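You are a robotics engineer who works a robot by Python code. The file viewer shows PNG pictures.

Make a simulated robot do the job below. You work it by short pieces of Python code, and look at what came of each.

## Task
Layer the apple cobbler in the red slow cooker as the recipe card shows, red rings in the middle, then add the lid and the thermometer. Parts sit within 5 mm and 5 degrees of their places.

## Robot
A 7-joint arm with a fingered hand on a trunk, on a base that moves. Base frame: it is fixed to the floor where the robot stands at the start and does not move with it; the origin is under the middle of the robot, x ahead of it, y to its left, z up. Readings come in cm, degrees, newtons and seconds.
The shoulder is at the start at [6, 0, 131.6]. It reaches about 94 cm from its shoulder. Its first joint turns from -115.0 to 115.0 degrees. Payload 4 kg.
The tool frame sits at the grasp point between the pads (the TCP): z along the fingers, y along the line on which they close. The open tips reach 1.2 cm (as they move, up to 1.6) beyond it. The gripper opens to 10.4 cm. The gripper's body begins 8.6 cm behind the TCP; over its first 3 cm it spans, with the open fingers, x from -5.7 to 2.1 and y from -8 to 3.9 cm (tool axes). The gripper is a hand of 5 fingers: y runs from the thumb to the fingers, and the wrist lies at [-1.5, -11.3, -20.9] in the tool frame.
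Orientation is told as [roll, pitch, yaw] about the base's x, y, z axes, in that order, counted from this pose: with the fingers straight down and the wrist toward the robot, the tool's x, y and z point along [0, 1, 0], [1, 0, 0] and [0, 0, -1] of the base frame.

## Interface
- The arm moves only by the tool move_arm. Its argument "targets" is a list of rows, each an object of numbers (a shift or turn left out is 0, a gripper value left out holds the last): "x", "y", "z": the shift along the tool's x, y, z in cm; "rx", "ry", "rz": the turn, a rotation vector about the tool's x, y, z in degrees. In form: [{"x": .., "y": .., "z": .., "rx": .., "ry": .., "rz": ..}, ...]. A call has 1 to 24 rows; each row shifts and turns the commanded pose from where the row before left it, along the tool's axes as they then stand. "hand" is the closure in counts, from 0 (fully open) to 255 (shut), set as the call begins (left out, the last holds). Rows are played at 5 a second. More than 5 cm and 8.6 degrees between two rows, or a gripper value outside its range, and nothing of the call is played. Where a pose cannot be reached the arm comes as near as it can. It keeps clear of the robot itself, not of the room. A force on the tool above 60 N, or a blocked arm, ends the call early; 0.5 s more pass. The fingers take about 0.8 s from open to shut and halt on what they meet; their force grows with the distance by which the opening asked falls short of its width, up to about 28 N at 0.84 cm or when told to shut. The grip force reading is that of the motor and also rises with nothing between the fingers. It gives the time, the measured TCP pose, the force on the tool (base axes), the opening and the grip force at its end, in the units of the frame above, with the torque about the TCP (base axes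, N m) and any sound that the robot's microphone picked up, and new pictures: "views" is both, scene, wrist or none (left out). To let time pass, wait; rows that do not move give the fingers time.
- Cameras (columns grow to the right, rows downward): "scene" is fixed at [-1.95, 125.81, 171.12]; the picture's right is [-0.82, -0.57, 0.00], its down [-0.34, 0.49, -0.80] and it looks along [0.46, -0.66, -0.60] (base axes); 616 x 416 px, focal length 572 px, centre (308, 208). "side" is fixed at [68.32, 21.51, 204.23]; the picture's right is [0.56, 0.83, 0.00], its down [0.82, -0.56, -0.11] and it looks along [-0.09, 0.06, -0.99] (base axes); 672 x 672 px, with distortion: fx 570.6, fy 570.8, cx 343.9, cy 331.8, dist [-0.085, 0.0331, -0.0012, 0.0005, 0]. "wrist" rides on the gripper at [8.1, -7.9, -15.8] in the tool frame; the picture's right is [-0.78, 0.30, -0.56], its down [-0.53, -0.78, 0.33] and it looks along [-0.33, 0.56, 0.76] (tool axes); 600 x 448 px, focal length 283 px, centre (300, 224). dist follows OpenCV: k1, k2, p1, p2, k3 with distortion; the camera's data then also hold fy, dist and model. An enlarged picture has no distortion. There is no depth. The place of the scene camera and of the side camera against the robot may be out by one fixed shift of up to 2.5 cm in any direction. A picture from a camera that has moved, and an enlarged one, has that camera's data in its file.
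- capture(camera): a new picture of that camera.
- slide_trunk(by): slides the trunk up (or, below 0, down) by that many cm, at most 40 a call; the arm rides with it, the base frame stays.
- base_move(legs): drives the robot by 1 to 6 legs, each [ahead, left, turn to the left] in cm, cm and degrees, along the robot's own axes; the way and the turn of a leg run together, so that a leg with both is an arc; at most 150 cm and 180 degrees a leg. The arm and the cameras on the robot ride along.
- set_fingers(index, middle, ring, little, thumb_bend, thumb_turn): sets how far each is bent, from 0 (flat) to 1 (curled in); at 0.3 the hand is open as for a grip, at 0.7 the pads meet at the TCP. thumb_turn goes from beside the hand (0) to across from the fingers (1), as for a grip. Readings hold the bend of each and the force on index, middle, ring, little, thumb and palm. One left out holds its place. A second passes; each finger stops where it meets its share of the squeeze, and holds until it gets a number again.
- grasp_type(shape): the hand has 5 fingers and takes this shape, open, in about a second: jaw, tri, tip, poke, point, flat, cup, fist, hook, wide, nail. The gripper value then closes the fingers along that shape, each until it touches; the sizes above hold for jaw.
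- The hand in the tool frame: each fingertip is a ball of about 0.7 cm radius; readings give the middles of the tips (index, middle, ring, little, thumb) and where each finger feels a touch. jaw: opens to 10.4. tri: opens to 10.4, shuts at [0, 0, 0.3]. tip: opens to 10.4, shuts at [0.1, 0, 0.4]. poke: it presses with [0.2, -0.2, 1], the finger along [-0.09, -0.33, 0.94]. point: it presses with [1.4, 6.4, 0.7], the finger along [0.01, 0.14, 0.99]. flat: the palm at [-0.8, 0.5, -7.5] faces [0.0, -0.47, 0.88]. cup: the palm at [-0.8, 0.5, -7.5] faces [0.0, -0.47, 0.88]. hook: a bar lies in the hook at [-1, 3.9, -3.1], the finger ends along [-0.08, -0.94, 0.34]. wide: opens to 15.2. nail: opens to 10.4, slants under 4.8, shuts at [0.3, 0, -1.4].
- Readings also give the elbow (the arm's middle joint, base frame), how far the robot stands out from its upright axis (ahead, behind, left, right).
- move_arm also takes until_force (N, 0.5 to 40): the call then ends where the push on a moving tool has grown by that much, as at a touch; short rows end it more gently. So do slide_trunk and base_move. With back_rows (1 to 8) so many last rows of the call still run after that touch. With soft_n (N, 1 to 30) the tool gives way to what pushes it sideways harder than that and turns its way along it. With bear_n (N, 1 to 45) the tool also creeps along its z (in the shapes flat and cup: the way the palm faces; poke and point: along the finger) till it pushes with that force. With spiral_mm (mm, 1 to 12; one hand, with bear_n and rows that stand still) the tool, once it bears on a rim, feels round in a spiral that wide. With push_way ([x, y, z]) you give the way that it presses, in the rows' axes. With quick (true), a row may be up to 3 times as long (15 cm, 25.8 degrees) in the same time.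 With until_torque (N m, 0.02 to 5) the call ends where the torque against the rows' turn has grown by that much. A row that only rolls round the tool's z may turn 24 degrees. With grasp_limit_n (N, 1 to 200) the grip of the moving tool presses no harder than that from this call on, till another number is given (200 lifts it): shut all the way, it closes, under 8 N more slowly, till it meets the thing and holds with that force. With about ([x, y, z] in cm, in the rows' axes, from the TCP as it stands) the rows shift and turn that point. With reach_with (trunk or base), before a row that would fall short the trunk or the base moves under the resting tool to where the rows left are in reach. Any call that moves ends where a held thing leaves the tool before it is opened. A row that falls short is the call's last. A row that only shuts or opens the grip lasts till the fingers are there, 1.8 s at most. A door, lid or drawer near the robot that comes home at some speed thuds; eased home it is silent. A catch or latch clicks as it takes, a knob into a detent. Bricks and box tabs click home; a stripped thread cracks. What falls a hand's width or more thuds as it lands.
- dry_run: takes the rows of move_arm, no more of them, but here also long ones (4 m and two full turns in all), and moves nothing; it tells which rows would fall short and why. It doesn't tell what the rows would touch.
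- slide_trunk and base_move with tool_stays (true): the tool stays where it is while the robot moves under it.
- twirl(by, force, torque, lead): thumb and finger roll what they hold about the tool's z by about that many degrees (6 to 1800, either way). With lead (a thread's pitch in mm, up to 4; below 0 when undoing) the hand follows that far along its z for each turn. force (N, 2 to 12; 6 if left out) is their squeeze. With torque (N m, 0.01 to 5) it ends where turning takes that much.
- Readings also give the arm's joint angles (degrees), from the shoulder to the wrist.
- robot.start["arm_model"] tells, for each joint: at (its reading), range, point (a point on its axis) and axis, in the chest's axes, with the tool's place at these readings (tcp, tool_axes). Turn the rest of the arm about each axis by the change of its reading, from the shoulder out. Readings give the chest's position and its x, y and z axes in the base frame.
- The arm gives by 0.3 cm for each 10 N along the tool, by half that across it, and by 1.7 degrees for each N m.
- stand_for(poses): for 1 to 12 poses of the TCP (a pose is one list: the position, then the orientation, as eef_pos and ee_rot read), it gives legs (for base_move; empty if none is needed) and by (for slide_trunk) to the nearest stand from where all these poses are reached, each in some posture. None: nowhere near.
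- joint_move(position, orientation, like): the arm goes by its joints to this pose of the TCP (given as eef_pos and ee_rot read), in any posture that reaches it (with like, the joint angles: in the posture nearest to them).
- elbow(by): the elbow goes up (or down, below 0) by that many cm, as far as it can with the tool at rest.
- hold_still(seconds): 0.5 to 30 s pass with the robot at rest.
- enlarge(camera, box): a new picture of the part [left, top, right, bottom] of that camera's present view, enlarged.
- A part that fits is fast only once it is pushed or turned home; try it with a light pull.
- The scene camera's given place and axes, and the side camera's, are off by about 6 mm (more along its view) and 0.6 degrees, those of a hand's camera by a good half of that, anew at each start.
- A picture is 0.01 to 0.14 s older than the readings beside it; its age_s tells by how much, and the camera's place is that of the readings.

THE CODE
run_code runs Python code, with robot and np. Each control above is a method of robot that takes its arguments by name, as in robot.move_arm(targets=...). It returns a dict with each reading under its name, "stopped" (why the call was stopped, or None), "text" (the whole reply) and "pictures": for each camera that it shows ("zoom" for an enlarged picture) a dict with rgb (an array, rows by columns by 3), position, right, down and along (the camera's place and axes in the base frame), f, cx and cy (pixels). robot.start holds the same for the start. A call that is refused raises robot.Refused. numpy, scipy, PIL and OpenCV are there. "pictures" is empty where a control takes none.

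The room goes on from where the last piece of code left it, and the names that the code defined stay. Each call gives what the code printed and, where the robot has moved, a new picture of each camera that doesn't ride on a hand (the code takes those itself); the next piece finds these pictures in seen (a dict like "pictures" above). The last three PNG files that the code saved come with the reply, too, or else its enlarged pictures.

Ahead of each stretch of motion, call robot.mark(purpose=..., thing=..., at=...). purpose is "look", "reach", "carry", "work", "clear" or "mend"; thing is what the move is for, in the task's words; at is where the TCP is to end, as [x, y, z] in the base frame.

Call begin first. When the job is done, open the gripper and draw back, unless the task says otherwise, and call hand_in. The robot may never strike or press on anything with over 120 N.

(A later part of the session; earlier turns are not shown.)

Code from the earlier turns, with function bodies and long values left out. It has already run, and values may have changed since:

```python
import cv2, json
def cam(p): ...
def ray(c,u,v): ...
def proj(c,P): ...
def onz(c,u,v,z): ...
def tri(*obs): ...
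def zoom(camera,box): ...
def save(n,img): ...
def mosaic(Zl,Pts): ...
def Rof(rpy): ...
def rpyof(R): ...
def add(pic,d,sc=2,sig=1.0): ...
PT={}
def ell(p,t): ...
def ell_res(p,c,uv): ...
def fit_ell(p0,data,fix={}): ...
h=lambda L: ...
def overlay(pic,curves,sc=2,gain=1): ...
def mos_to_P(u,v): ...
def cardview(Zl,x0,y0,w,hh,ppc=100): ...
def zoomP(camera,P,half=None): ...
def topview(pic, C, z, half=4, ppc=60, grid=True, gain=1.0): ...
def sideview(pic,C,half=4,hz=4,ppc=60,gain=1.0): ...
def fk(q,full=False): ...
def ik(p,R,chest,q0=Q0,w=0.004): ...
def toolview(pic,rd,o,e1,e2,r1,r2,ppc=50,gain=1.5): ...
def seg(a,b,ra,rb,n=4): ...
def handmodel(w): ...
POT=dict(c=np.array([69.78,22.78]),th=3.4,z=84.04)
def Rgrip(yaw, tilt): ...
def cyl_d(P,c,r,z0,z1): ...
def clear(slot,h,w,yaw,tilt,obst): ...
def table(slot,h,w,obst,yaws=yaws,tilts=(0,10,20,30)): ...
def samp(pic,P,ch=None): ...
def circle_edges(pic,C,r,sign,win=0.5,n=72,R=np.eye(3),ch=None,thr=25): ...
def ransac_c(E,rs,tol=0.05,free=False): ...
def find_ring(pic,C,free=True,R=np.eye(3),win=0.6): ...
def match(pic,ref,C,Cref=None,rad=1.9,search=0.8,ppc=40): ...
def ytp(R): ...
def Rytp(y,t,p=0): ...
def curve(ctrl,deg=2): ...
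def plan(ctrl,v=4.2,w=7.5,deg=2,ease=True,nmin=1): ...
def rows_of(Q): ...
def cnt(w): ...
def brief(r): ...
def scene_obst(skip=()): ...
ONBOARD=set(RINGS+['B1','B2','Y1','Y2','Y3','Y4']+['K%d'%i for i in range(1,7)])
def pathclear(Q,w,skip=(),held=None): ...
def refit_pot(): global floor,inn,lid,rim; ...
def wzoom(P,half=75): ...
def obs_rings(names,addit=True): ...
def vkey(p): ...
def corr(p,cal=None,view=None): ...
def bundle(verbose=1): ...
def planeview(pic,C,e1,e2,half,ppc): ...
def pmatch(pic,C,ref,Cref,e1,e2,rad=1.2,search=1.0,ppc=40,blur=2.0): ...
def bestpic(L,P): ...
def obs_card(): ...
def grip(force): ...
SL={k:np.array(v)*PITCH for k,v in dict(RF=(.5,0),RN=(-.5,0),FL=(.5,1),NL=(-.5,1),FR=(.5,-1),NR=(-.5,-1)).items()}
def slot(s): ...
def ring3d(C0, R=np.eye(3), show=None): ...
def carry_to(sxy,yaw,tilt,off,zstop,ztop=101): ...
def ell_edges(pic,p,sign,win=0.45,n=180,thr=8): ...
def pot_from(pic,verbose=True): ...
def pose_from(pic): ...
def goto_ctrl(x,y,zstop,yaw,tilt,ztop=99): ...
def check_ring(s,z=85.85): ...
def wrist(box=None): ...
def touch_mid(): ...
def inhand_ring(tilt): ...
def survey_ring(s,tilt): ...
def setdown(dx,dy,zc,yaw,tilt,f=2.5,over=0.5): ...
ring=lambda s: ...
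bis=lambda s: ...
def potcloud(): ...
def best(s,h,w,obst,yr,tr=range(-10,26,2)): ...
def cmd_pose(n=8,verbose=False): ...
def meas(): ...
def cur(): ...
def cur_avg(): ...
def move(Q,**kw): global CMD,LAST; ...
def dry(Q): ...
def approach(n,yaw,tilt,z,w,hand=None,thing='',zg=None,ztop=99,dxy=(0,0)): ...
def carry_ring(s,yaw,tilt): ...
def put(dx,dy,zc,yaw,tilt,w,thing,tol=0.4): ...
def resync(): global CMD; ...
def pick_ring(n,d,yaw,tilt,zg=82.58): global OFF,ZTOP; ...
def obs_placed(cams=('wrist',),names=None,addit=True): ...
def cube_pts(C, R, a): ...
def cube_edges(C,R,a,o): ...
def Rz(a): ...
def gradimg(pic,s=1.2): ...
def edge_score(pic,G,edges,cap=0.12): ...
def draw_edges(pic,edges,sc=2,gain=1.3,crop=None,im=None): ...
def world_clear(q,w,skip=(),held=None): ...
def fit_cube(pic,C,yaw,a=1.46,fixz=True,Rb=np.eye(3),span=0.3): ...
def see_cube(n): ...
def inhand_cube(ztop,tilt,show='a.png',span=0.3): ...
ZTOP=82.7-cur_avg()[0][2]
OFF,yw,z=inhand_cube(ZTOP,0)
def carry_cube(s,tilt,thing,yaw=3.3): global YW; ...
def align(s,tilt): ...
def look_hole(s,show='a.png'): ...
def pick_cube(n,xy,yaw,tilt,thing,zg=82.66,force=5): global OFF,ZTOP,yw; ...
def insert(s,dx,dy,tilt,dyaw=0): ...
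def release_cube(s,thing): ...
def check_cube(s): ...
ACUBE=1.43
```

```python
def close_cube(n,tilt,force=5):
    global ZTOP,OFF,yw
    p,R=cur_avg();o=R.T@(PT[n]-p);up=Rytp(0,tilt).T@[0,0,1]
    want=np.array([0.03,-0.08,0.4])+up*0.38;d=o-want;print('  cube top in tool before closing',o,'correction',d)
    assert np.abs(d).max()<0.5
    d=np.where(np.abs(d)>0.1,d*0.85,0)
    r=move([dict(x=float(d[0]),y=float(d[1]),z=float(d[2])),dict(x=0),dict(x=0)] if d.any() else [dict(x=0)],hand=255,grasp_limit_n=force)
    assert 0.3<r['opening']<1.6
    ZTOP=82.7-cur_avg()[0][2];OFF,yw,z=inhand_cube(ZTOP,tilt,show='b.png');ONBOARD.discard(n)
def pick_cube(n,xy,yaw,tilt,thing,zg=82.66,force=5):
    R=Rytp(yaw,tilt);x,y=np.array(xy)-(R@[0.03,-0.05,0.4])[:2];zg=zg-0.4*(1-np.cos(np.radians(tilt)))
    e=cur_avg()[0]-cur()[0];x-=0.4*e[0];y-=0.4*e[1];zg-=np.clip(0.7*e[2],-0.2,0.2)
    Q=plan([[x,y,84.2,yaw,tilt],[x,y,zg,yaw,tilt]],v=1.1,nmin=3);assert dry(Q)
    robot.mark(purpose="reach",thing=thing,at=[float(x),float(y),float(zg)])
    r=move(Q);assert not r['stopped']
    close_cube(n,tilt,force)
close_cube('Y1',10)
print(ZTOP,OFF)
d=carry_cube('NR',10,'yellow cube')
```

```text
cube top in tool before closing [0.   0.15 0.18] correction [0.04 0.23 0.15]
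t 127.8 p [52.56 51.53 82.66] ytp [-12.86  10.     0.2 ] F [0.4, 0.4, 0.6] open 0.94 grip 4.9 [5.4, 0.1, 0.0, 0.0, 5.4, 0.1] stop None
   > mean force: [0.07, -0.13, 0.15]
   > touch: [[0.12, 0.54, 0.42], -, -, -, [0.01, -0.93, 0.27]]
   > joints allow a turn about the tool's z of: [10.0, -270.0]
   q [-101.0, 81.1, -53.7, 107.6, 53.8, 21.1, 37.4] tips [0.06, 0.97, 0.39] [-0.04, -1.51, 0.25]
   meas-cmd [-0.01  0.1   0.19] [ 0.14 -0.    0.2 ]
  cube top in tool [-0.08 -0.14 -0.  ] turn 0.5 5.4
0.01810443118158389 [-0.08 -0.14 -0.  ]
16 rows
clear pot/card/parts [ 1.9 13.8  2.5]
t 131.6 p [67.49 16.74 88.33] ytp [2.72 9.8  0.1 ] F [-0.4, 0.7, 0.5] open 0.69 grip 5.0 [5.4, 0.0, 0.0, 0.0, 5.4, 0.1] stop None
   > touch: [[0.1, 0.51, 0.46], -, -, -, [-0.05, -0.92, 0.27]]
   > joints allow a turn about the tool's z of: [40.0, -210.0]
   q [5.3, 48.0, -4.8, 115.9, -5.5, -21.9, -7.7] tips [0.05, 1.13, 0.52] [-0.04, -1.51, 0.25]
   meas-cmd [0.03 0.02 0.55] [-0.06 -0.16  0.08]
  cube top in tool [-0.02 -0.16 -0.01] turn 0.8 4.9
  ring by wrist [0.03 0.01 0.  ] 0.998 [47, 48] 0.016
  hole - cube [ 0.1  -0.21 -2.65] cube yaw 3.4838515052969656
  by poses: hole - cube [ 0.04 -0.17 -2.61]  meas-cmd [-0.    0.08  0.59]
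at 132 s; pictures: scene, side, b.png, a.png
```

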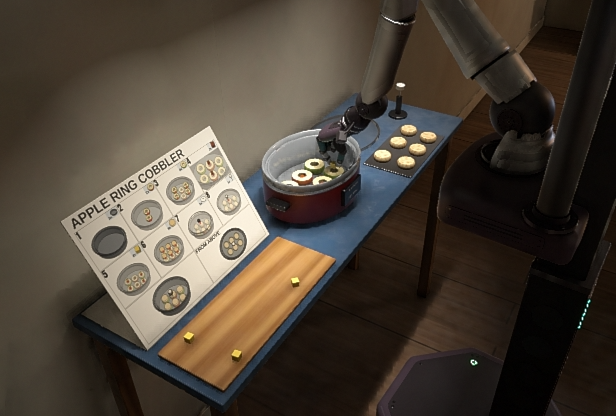

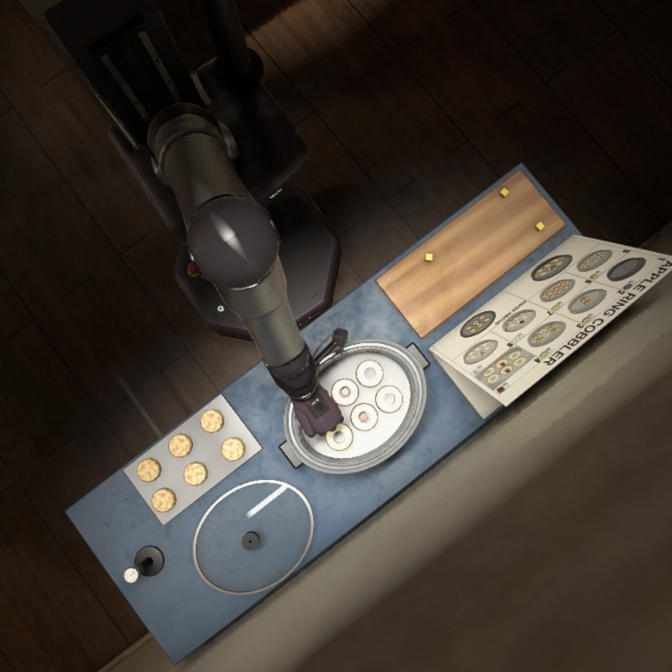

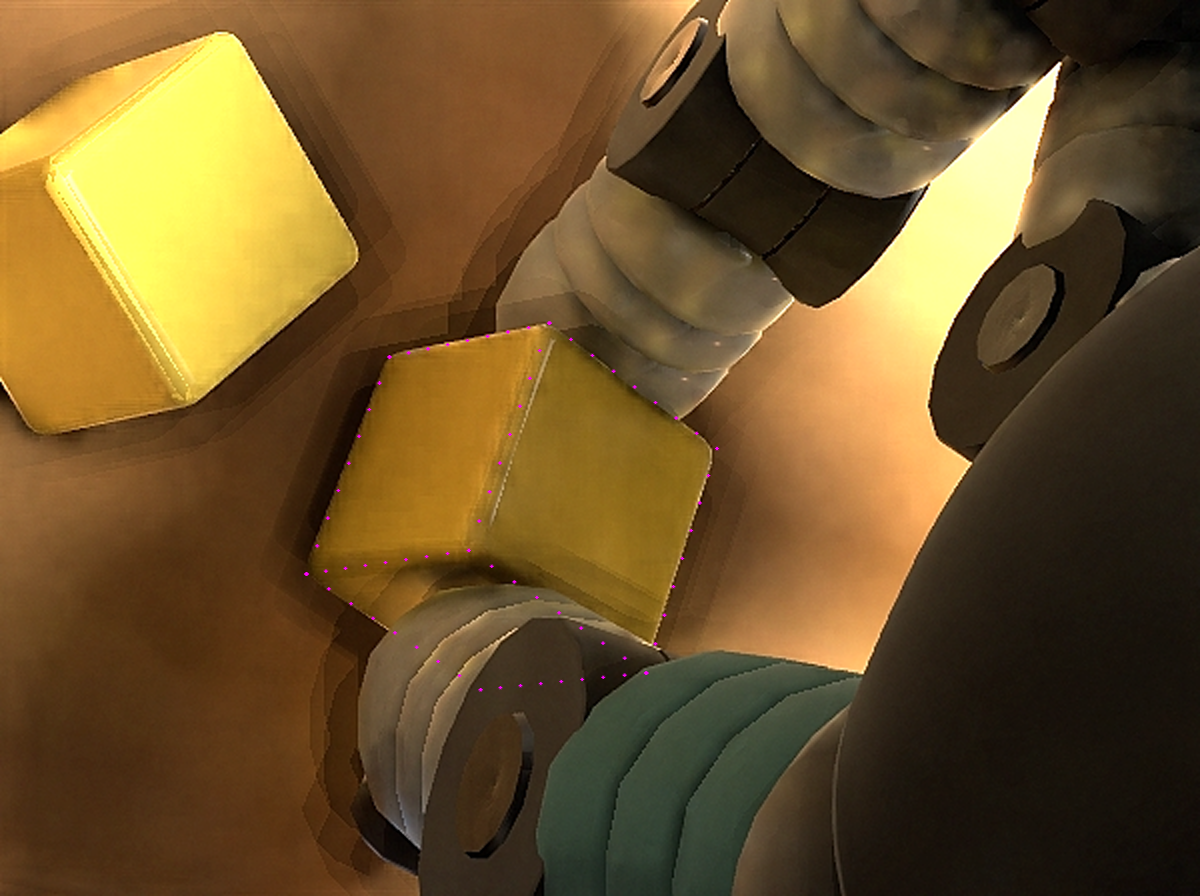

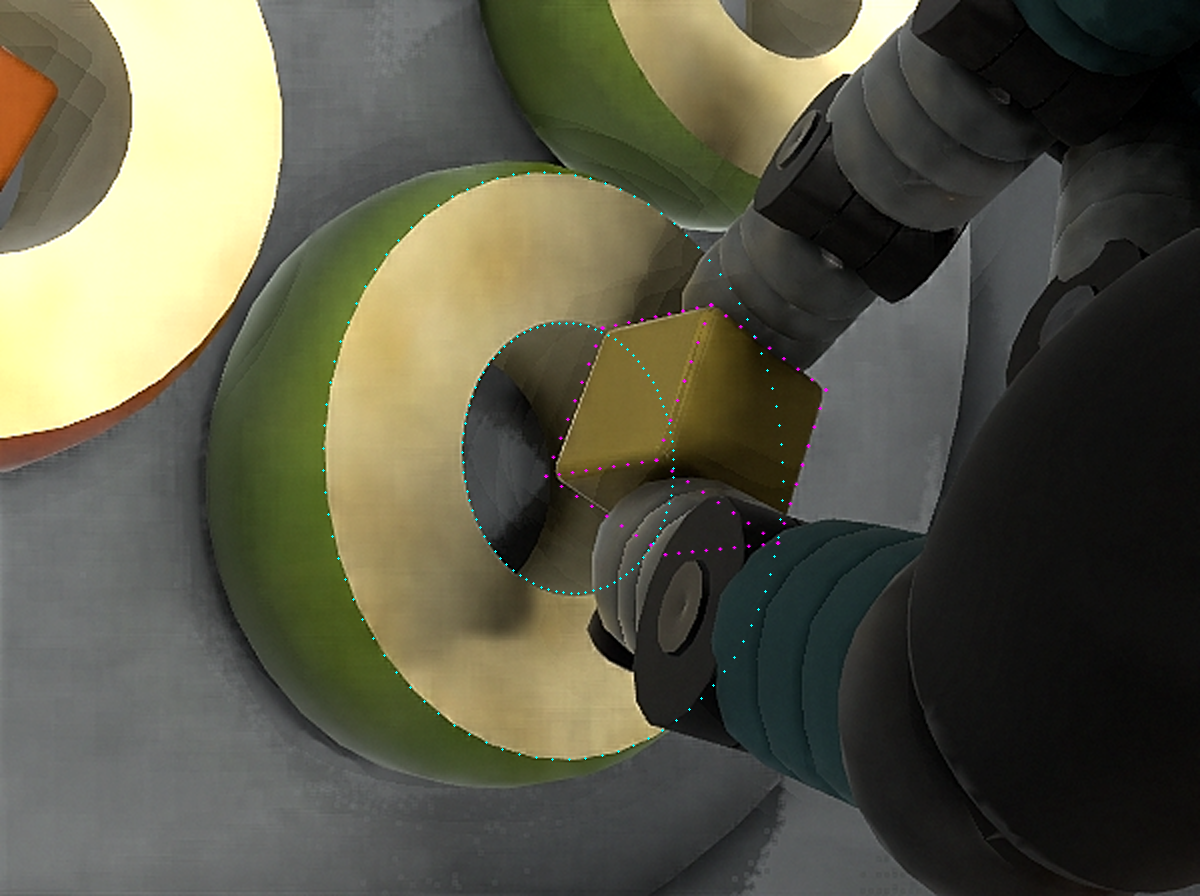

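```python
d=insert('NR',0.08,-0.15,10,0)
```

```text
t 133.3 p [67.47 16.51 87.09] ytp [2.73 9.8  0.2 ] F [-0.8, 0.4, 1.8] open 0.67 grip 4.8 [5.8, 0.0, 0.0, 0.0, 5.7, 0.0] stop stopped in row 6: the force on the tool changed by as much as was asked; the commanded pose now lies on the row's line, as far along as the tool got
   > touch: [[0.04, 0.59, 0.48], -, -, -, [0.03, -0.91, 0.35]]
   > joints allow a turn about the tool's z of: [40.0, -210.0]
   > stopped in row 6: the force on the tool changed by as much as was asked; the commanded pose now lies on the row's line, as far along as the tool got
   q [5.7, 50.1, -4.8, 115.1, -5.6, -23.2, -7.7] tips [0.06, 0.98, 0.49] [-0.04, -1.51, 0.25]
   meas-cmd [-0.08 -0.02 -0.01] [-0.08 -0.19  0.19]
  cube top in tool [ 0.01 -0.18 -0.02] turn -0.5 4.9
  ring by wrist [ 0.1  -0.06  0.  ] 0.993 [32, 51] 0.019
  hole - cube [ 0.04  0.05 -1.37] cube yaw 2.3068840225871954
  by poses: hole - cube [-0.01  0.09 -1.35]  meas-cmd [-0.03 -0.03  0.01]
at 133 s; pictures: scene, side, a.png
```

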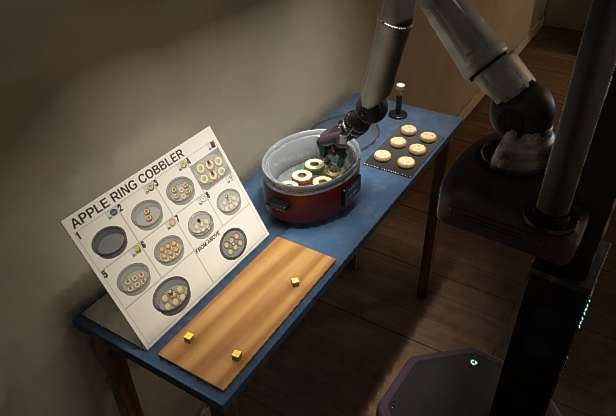

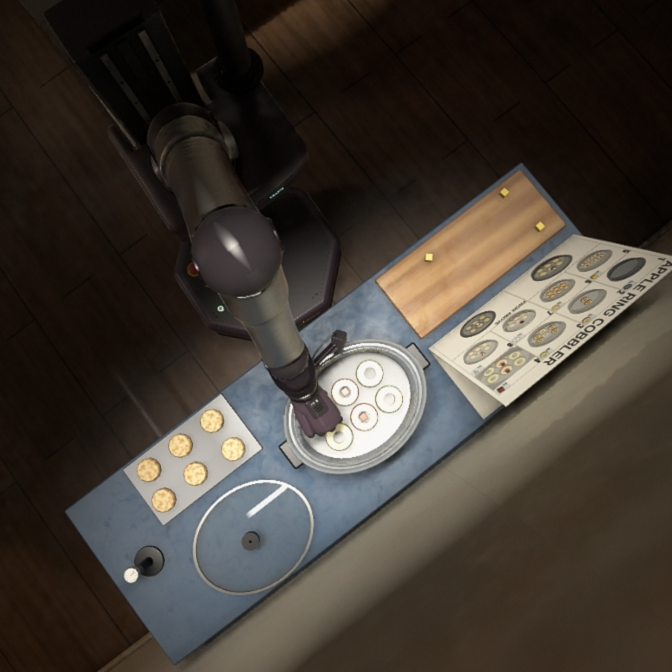

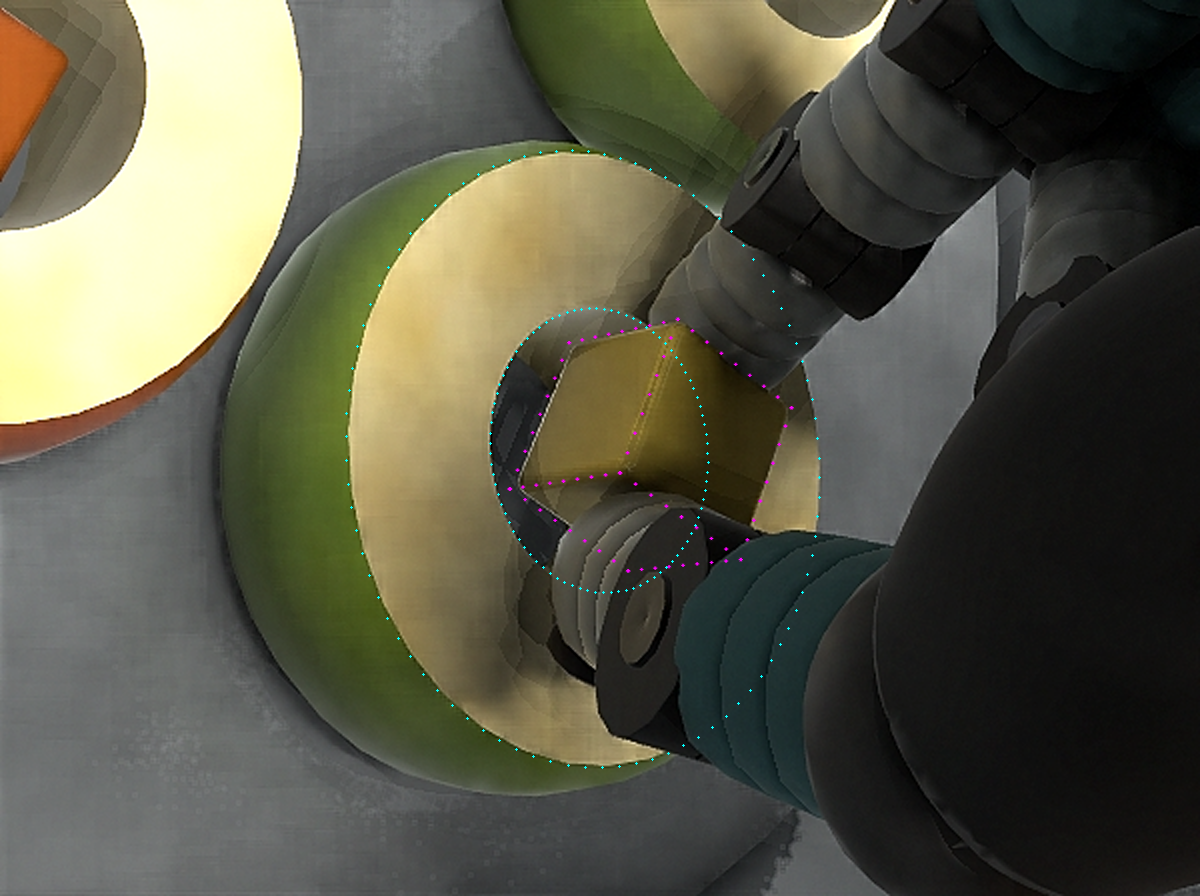

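```python
release_cube('NR','yellow cube')
approach('Y2',49.5,15,85.3,2.8,thing='yellow cube',zg=82.7,ztop=99)
def check_cube(s):
    C,zt=check_ring(s);ppc=120;im=topview(zt,C,85.36,1.5,ppc,False);f=im.astype(float);n=im.shape[0]
    yy,xx=np.mgrid[:n,:n];inside=np.hypot(xx-n/2,yy-n/2)<1.17*ppc
    m=(((f[...,0]-f[...,2])/(f[...,0]+1)>(0.2 if s[0]=='R' else 0.33))&inside&(f[...,0]>60)).astype(np.uint8);m=cv2.morphologyEx(m,cv2.MORPH_OPEN,np.ones((15,15),np.uint8))
    cs_,_=cv2.findContours(m,cv2.RETR_EXTERNAL,cv2.CHAIN_APPROX_NONE);rc=cv2.minAreaRect(max(cs_,key=cv2.contourArea))
    C2=C+[-(rc[0][1]-n/2)/ppc,-(rc[0][0]-n/2)/ppc,0];loc=Rz(POT['th']).T@(C2-[*POT['c'],0]);turn=(-rc[2]-POT['th']+45)%90-45
    print('   cube err',loc[:2]-SL[s],'off ring',(C2-C)[:2],'turn vs crock',round(turn,1),'size',np.array(rc[1])/ppc)
    cv2.polylines(im,[cv2.boxPoints(rc).astype(np.int32)],True,(255,0,255),1);return im
save('b.png',check_cube('NR'));resync();C,z=see_cube('Y2')
```

```text
t 134.8 p [67.47 16.51 87.1 ] ytp [2.73 9.8  0.2 ] F [0.0, 0.5, 0.5] open 2.58 grip 0.3 [0.0, 0.0, 0.0, 0.0, 0.0, 0.0] stop None
   > mean force: [0.18, 0.09, 0.23]
   > joints allow a turn about the tool's z of: [40.0, -210.0]
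   q [5.7, 50.0, -4.8, 115.1, -5.6, -23.1, -7.7] tips [0.01, 2.03, 0.45] [0.02, -2.09, 0.35]
   meas-cmd [-0.08 -0.02  0.  ] [-0.08 -0.19  0.19]
15 rows
clear pot/card/parts [ 1.9 13.7  1.6]
t 138.5 p [52.99 54.34 85.4 ] ytp [49.47 14.9  -0.1 ] F [0.7, 0.3, -0.3] open 2.55 grip 0.1 [0.0, 0.0, 0.0, 0.0, 0.0, 0.0] stop None
   > joints allow a turn about the tool's z of: [340.0, -220.0]
   q [-54.3, 52.8, -7.1, 120.0, 15.0, -30.9, -18.2] tips [0.01, 2.03, 0.45] [0.02, -2.09, 0.35]
   meas-cmd [-0.01 -0.15  0.1 ] [-0.03 -0.1  -0.1 ]
NR [67.33 16.6  85.85] in crock [-3.1  -6.31] err [0.1  0.09] 0.995 [72, 72] 0.011
   cube err [ 0.07 -0.06] off ring [-0.02 -0.15] turn vs crock -1.3 size [1.51 1.55]
  resync [-0.01  0.02  0.01] [-0.04  0.01  0.01] meas-cmd [ 0.01 -0.09  0.11]
Y2 by wrist [0.16 0.12 0.  ] 51.1 6.5 rel tcp [ 0.15  0.1  -2.76]
at 138 s; pictures: scene, side, c.png, b.png, a.png
```

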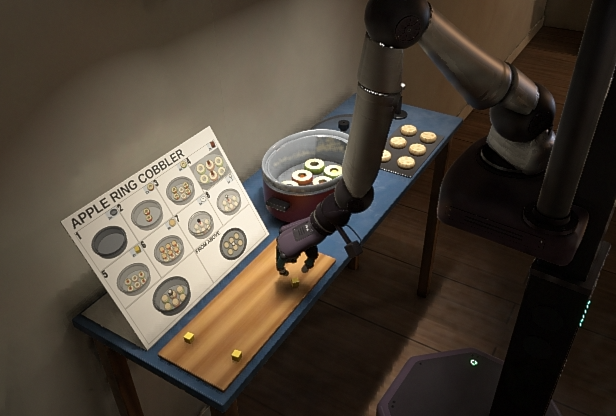

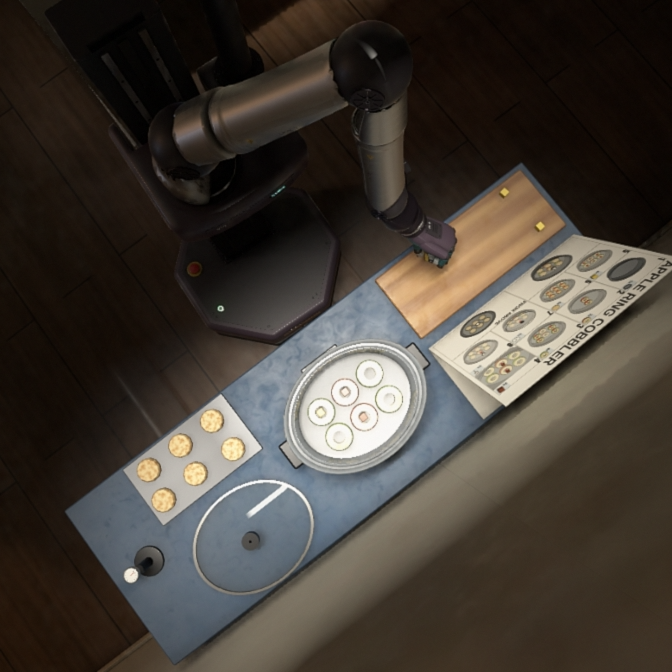

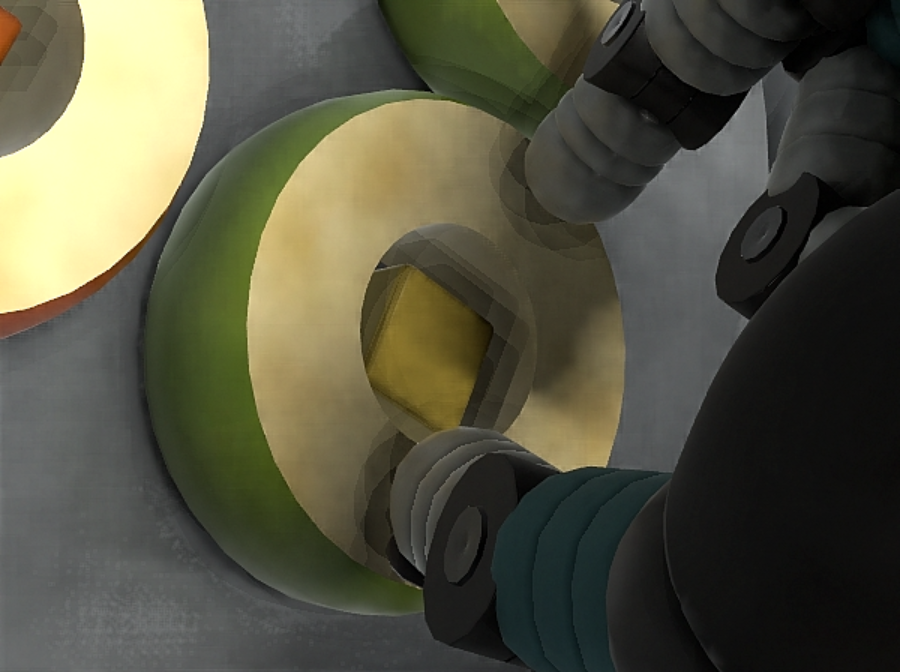

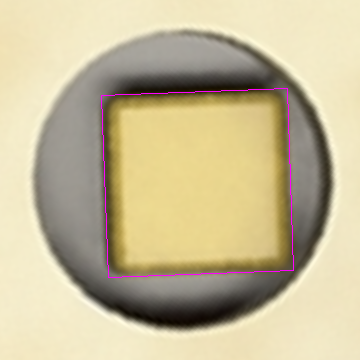

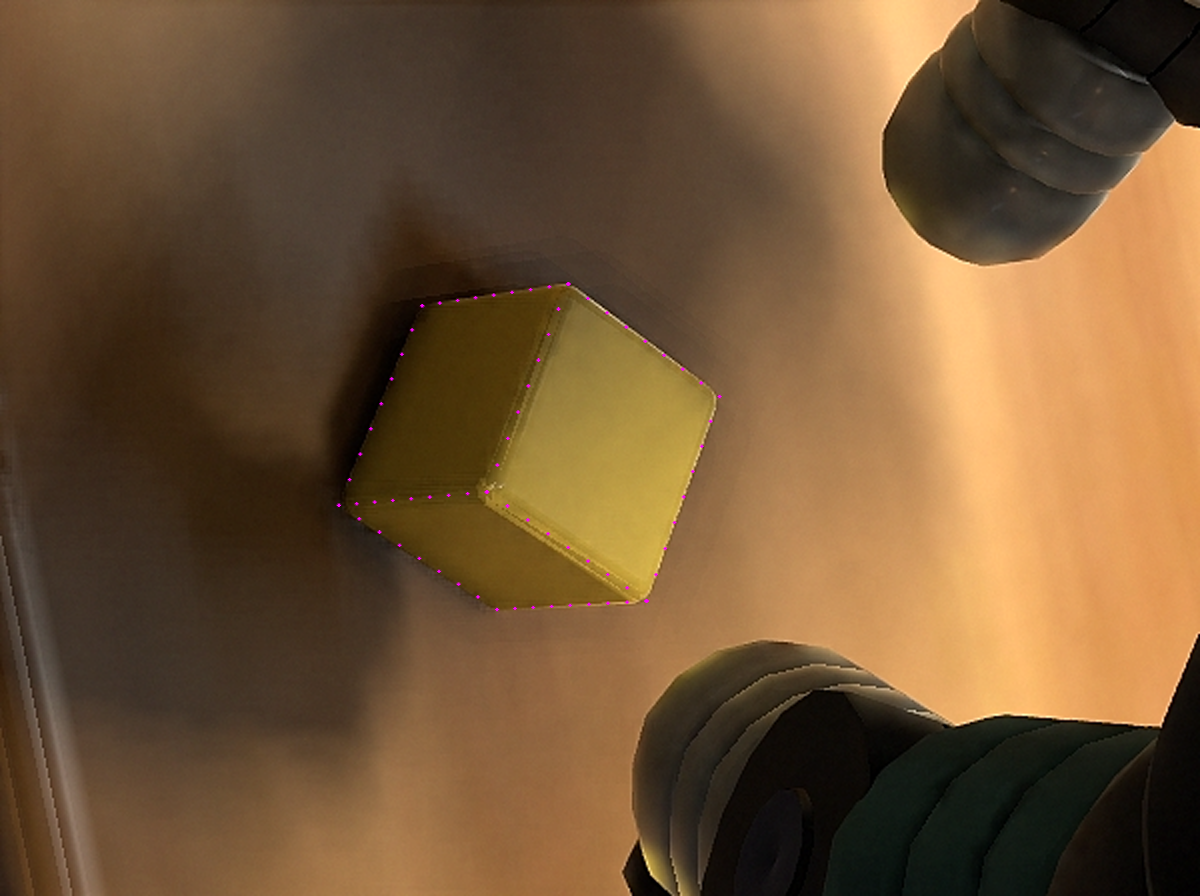

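```python
PT['Y2'][:2]+=[0.07,0.04]
pick_cube('Y2',PT['Y2'][:2],50.5,15,'yellow cube',zg=82.66)
print(ZTOP,OFF)
d=carry_cube('FR',15,'yellow cube')
```

```text
t 139.8 p [53.04 54.63 82.65] ytp [50.45 14.9   0.21] F [0.0, -0.1, 0.1] open 2.55 grip 0.1 [0.0, 0.0, 0.0, 0.0, 0.0, 0.0] stop None
   > joints allow a turn about the tool's z of: [340.0, -220.0]
   q [-53.7, 57.6, -6.3, 117.3, 14.0, -32.9, -17.8] tips [0.01, 2.03, 0.45] [0.02, -2.09, 0.35]
   meas-cmd [-0.   -0.02  0.08] [-0.05 -0.1   0.21]
  cube top in tool before closing [-0.1  -0.08  0.02] correction [-0.03 -0.   -0.01]
t 141.1 p [53.03 54.63 82.64] ytp [50.45 15.    0.21] F [-0.8, -0.1, 0.5] open 1.18 grip 5.0 [4.8, 0.1, 0.0, 0.1, 4.8, 0.0] stop None
   > mean force: [0.14, 0.04, 0.21]
   > touch: [[-0.04, 0.83, 0.37], -, -, -, [-0.04, -0.74, 0.33]]
   > joints allow a turn about the tool's z of: [340.0, -220.0]
   q [-53.7, 57.7, -6.3, 117.3, 14.0, -32.9, -17.8] tips [0.13, 1.29, 0.38] [-0.05, -1.27, 0.37]
   meas-cmd [-0.01 -0.02  0.07] [-0.05 -0.    0.21]
  cube top in tool [-0.16  0.09  0.02] turn 2.3 4.9
0.019300404806912752 [-0.16  0.09  0.02]
17 rows
clear pot/card/parts [ 1.3 13.9  9. ]
t 145.2 p [73.66 16.95 87.74] ytp [ 1.18 14.8   0.31] F [-0.1, 0.4, -0.1] open 1.02 grip 5.1 [4.0, 0.1, 0.0, 0.0, 4.1, 0.0] stop None
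   > touch: [[0.04, 0.79, 0.38], -, -, -, [-0.02, -0.73, 0.26]]
   > joints allow a turn about the tool's z of: [70.0, -200.0]
   q [-4.6, 53.3, -11.6, 104.3, 9.2, -14.9, -15.1] tips [0.13, 1.29, 0.38] [-0.05, -1.27, 0.37]
   meas-cmd [ 0.19  0.02 -0.07] [ 0.16 -0.2   0.31]
  cube top in tool [-0.16  0.1   0.02] turn 3.2 5.2
  ring by wrist [-0.  0.  0.] 1.001 [23, 41] 0.018
  hole - cube [-0.04 -0.14 -2.08] cube yaw 4.3122510779767085
  by poses: hole - cube [-0.12 -0.08 -2.03]  meas-cmd [ 0.11  0.08 -0.02]
at 145 s; pictures: scene, side, b.png, a.png
```

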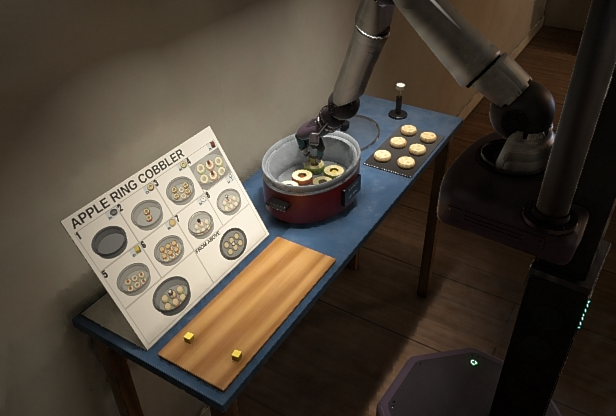

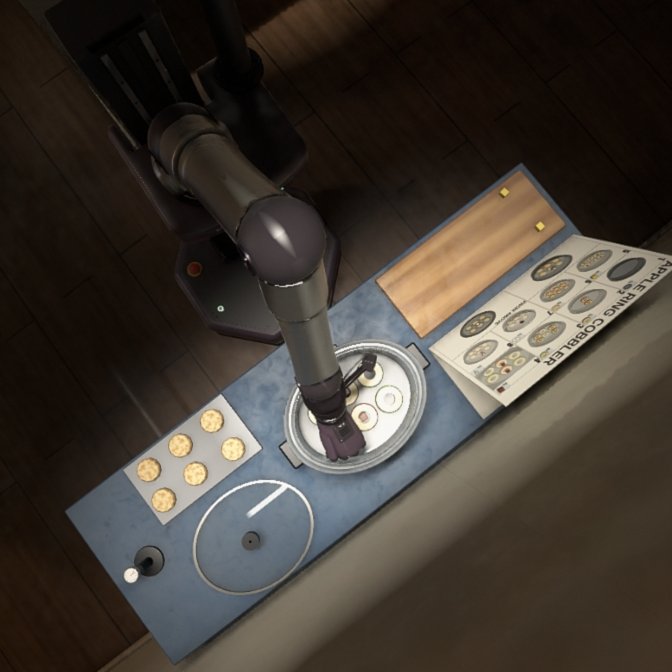

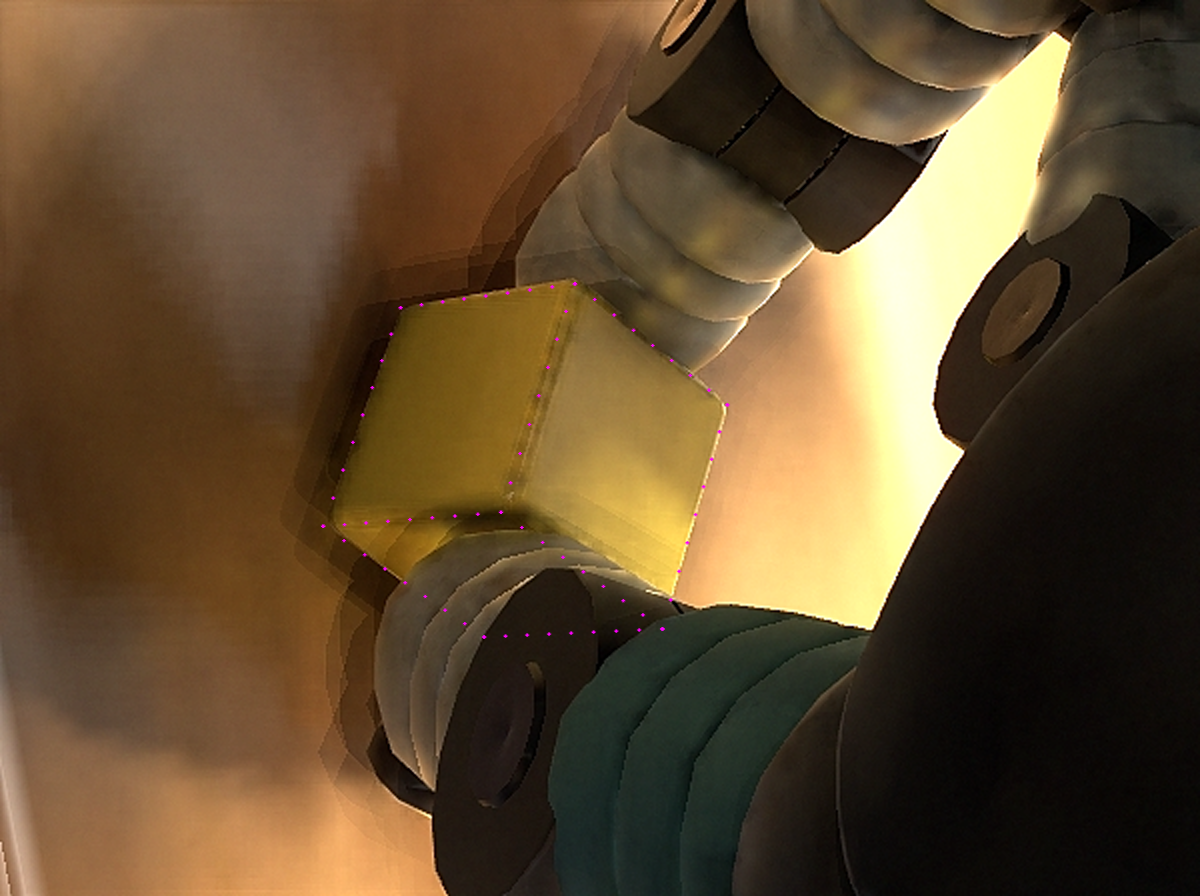

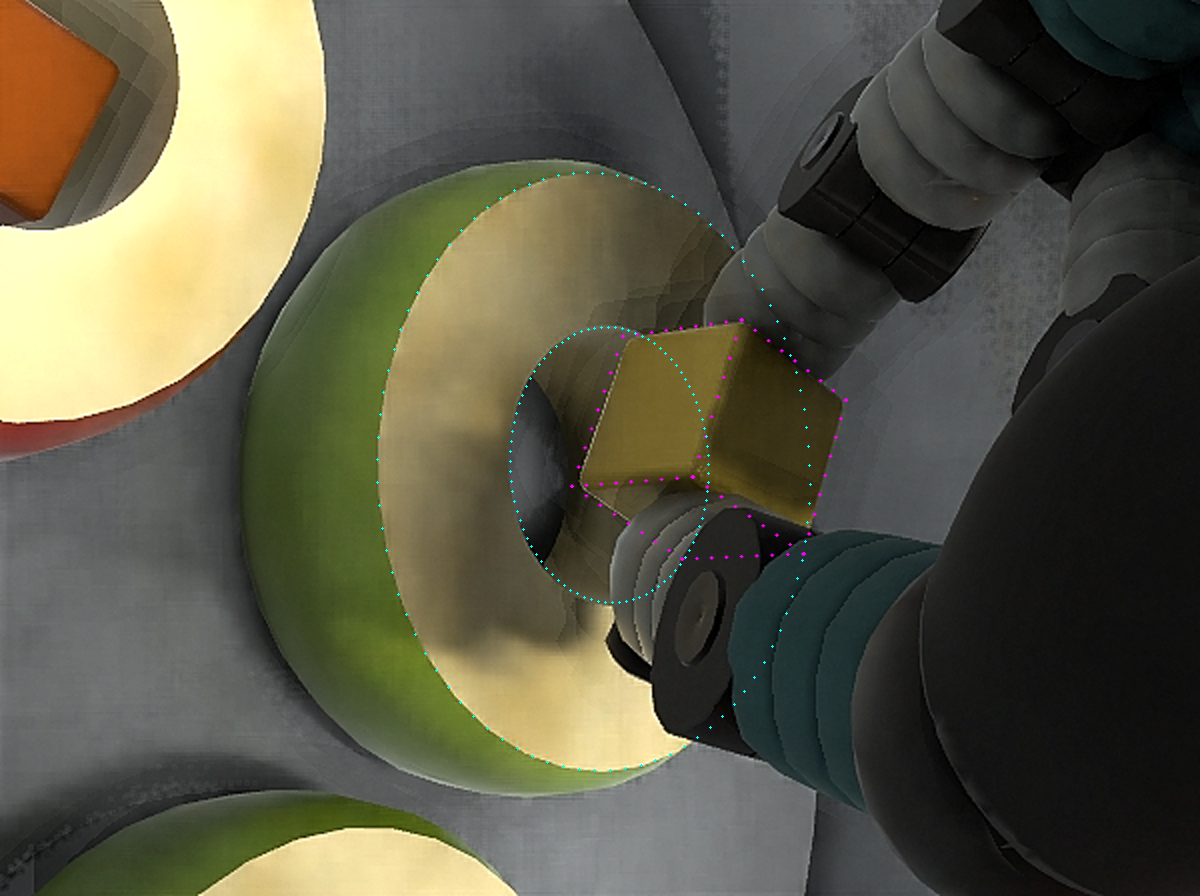

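```python
d=insert('FR',0.0,0.0,15,0)
```

```text
t 147.0 p [73.63 16.9  87.11] ytp [ 1.18 14.8   0.31] F [-0.6, -0.2, 0.8] open 1.02 grip 5.5 [4.5, 0.0, 0.1, 0.0, 4.2, 0.1] stop stopped in row 7: the force on the tool changed by as much as was asked; the commanded pose now lies on the row's line, as far along as the tool got
   > touch: [[0.09, 0.86, 0.5], -, -, -, [0.02, -0.68, 0.32]]
   > joints allow a turn about the tool's z of: [70.0, -200.0]
   > stopped in row 7: the force on the tool changed by as much as was asked; the commanded pose now lies on the row's line, as far along as the tool got
   q [-4.6, 54.3, -11.5, 104.0, 9.2, -15.6, -14.9] tips [0.13, 1.29, 0.38] [-0.1, -1.35, 0.3]
   meas-cmd [ 0.06 -0.08  0.09] [ 0.09 -0.12  0.21]
  cube top in tool [-0.18  0.09  0.03] turn 3.9 5.2
  ring by wrist [-0.05 -0.08  0.  ] 0.999 [7, 40] 0.018
  hole - cube [ 0.01 -0.18 -1.41] cube yaw 4.970670480418882
  by poses: hole - cube [-0.05 -0.03 -1.38]  meas-cmd [-0.05  0.    0.11]
at 147 s; pictures: scene, side, a.png
```

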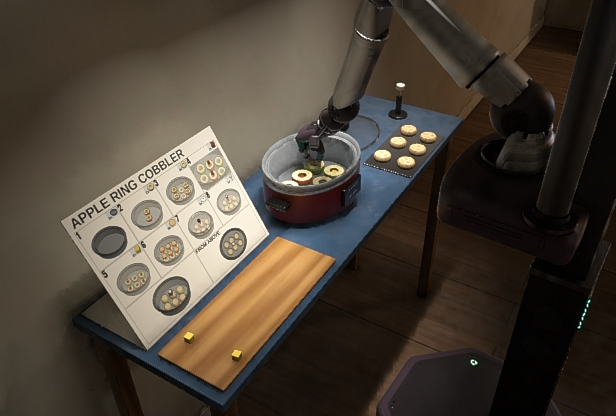

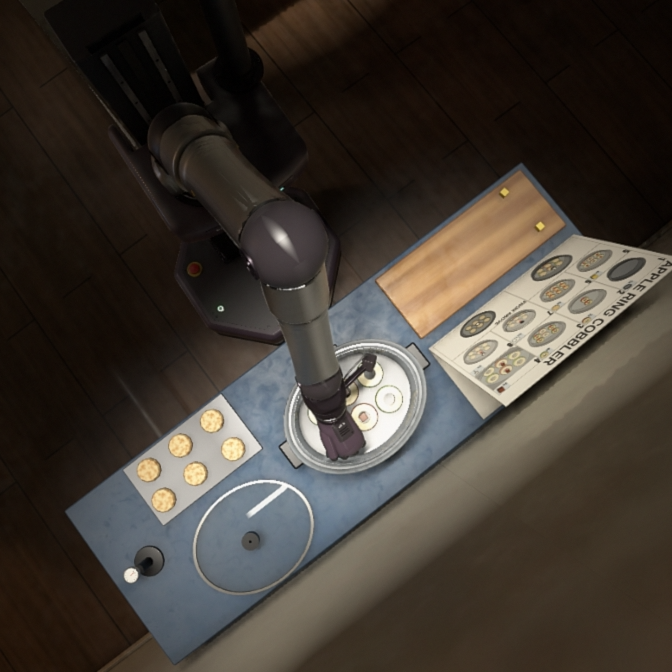

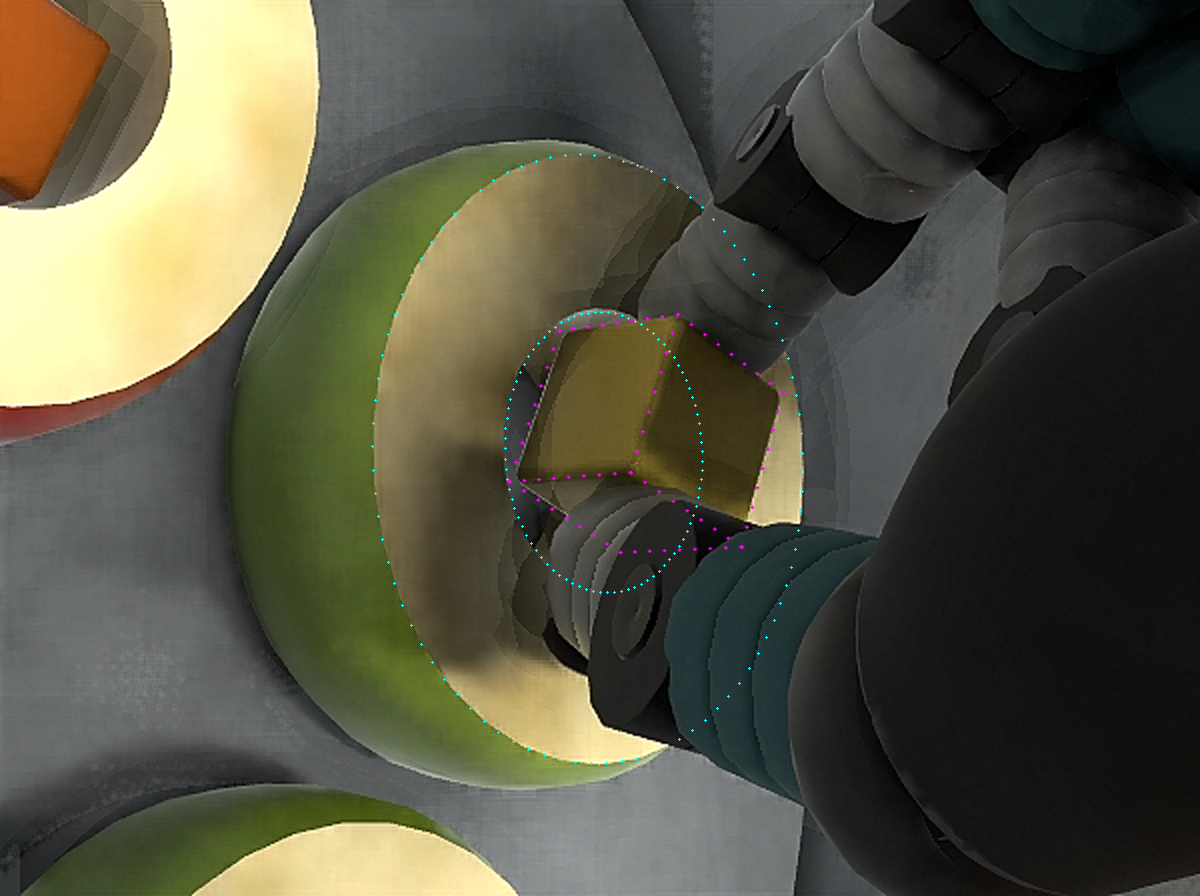

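```python
release_cube('FR','yellow cube')
approach('Y3',12.5,-12,85.3,2.8,thing='yellow cube',zg=82.7,ztop=99)
save('b.png',check_cube('FR'));resync();C,z=see_cube('Y3')
```

```text
t 148.7 p [73.63 16.9  87.12] ytp [ 1.18 14.8   0.31] F [-0.1, 0.4, 0.3] open 2.46 grip 0.2 [0.0, 0.0, 0.0, 0.1, 0.0, 0.0] stop None
   > mean force: [-0.14, 0.06, 0.12]
   > joints allow a turn about the tool's z of: [70.0, -200.0]
   q [-4.5, 54.3, -11.5, 104.0, 9.2, -15.6, -14.9] tips [0.01, 2.02, 0.39] [-0.16, -2.23, 0.33]
   meas-cmd [ 0.06 -0.08  0.1 ] [ 0.09 -0.12  0.21]
21 rows
clear pot/card/parts [ 1.1 11.3  1.6]
t 153.5 p [50.63 77.05 85.27] ytp [ 12.46 -11.7    0.2 ] F [-0.3, 0.1, -0.7] open 2.48 grip 0.0 [0.1, 0.0, 0.0, 0.0, 0.0, 0.0] stop None
   > joints allow a turn about the tool's z of: [130.0, -220.0]
   q [-91.8, 70.3, -37.8, 87.1, 49.0, 4.9, 28.2] tips [0.01, 2.02, 0.39] [-0.16, -2.23, 0.33]
   meas-cmd [ 0.12  0.06 -0.03] [-0.04  0.3   0.2 ]
FR [73.57 16.77 85.85] in crock [ 3.13 -6.5 ] err [-0.07 -0.1 ] 0.995 [71, 72] 0.011
   cube err [-0.07 -0.  ] off ring [-0.01  0.1 ] turn vs crock -0.6 size [1.54 1.52]
  resync [0.01 0.01 0.03] [-0.    0.03  0.01] meas-cmd [0.05 0.1  0.03]
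Y3 by wrist [-0.02  0.05  0.  ] 9.5 5.3 rel tcp [-0.02 -0.11 -2.76]
at 154 s; pictures: scene, side, c.png, b.png, a.png
```

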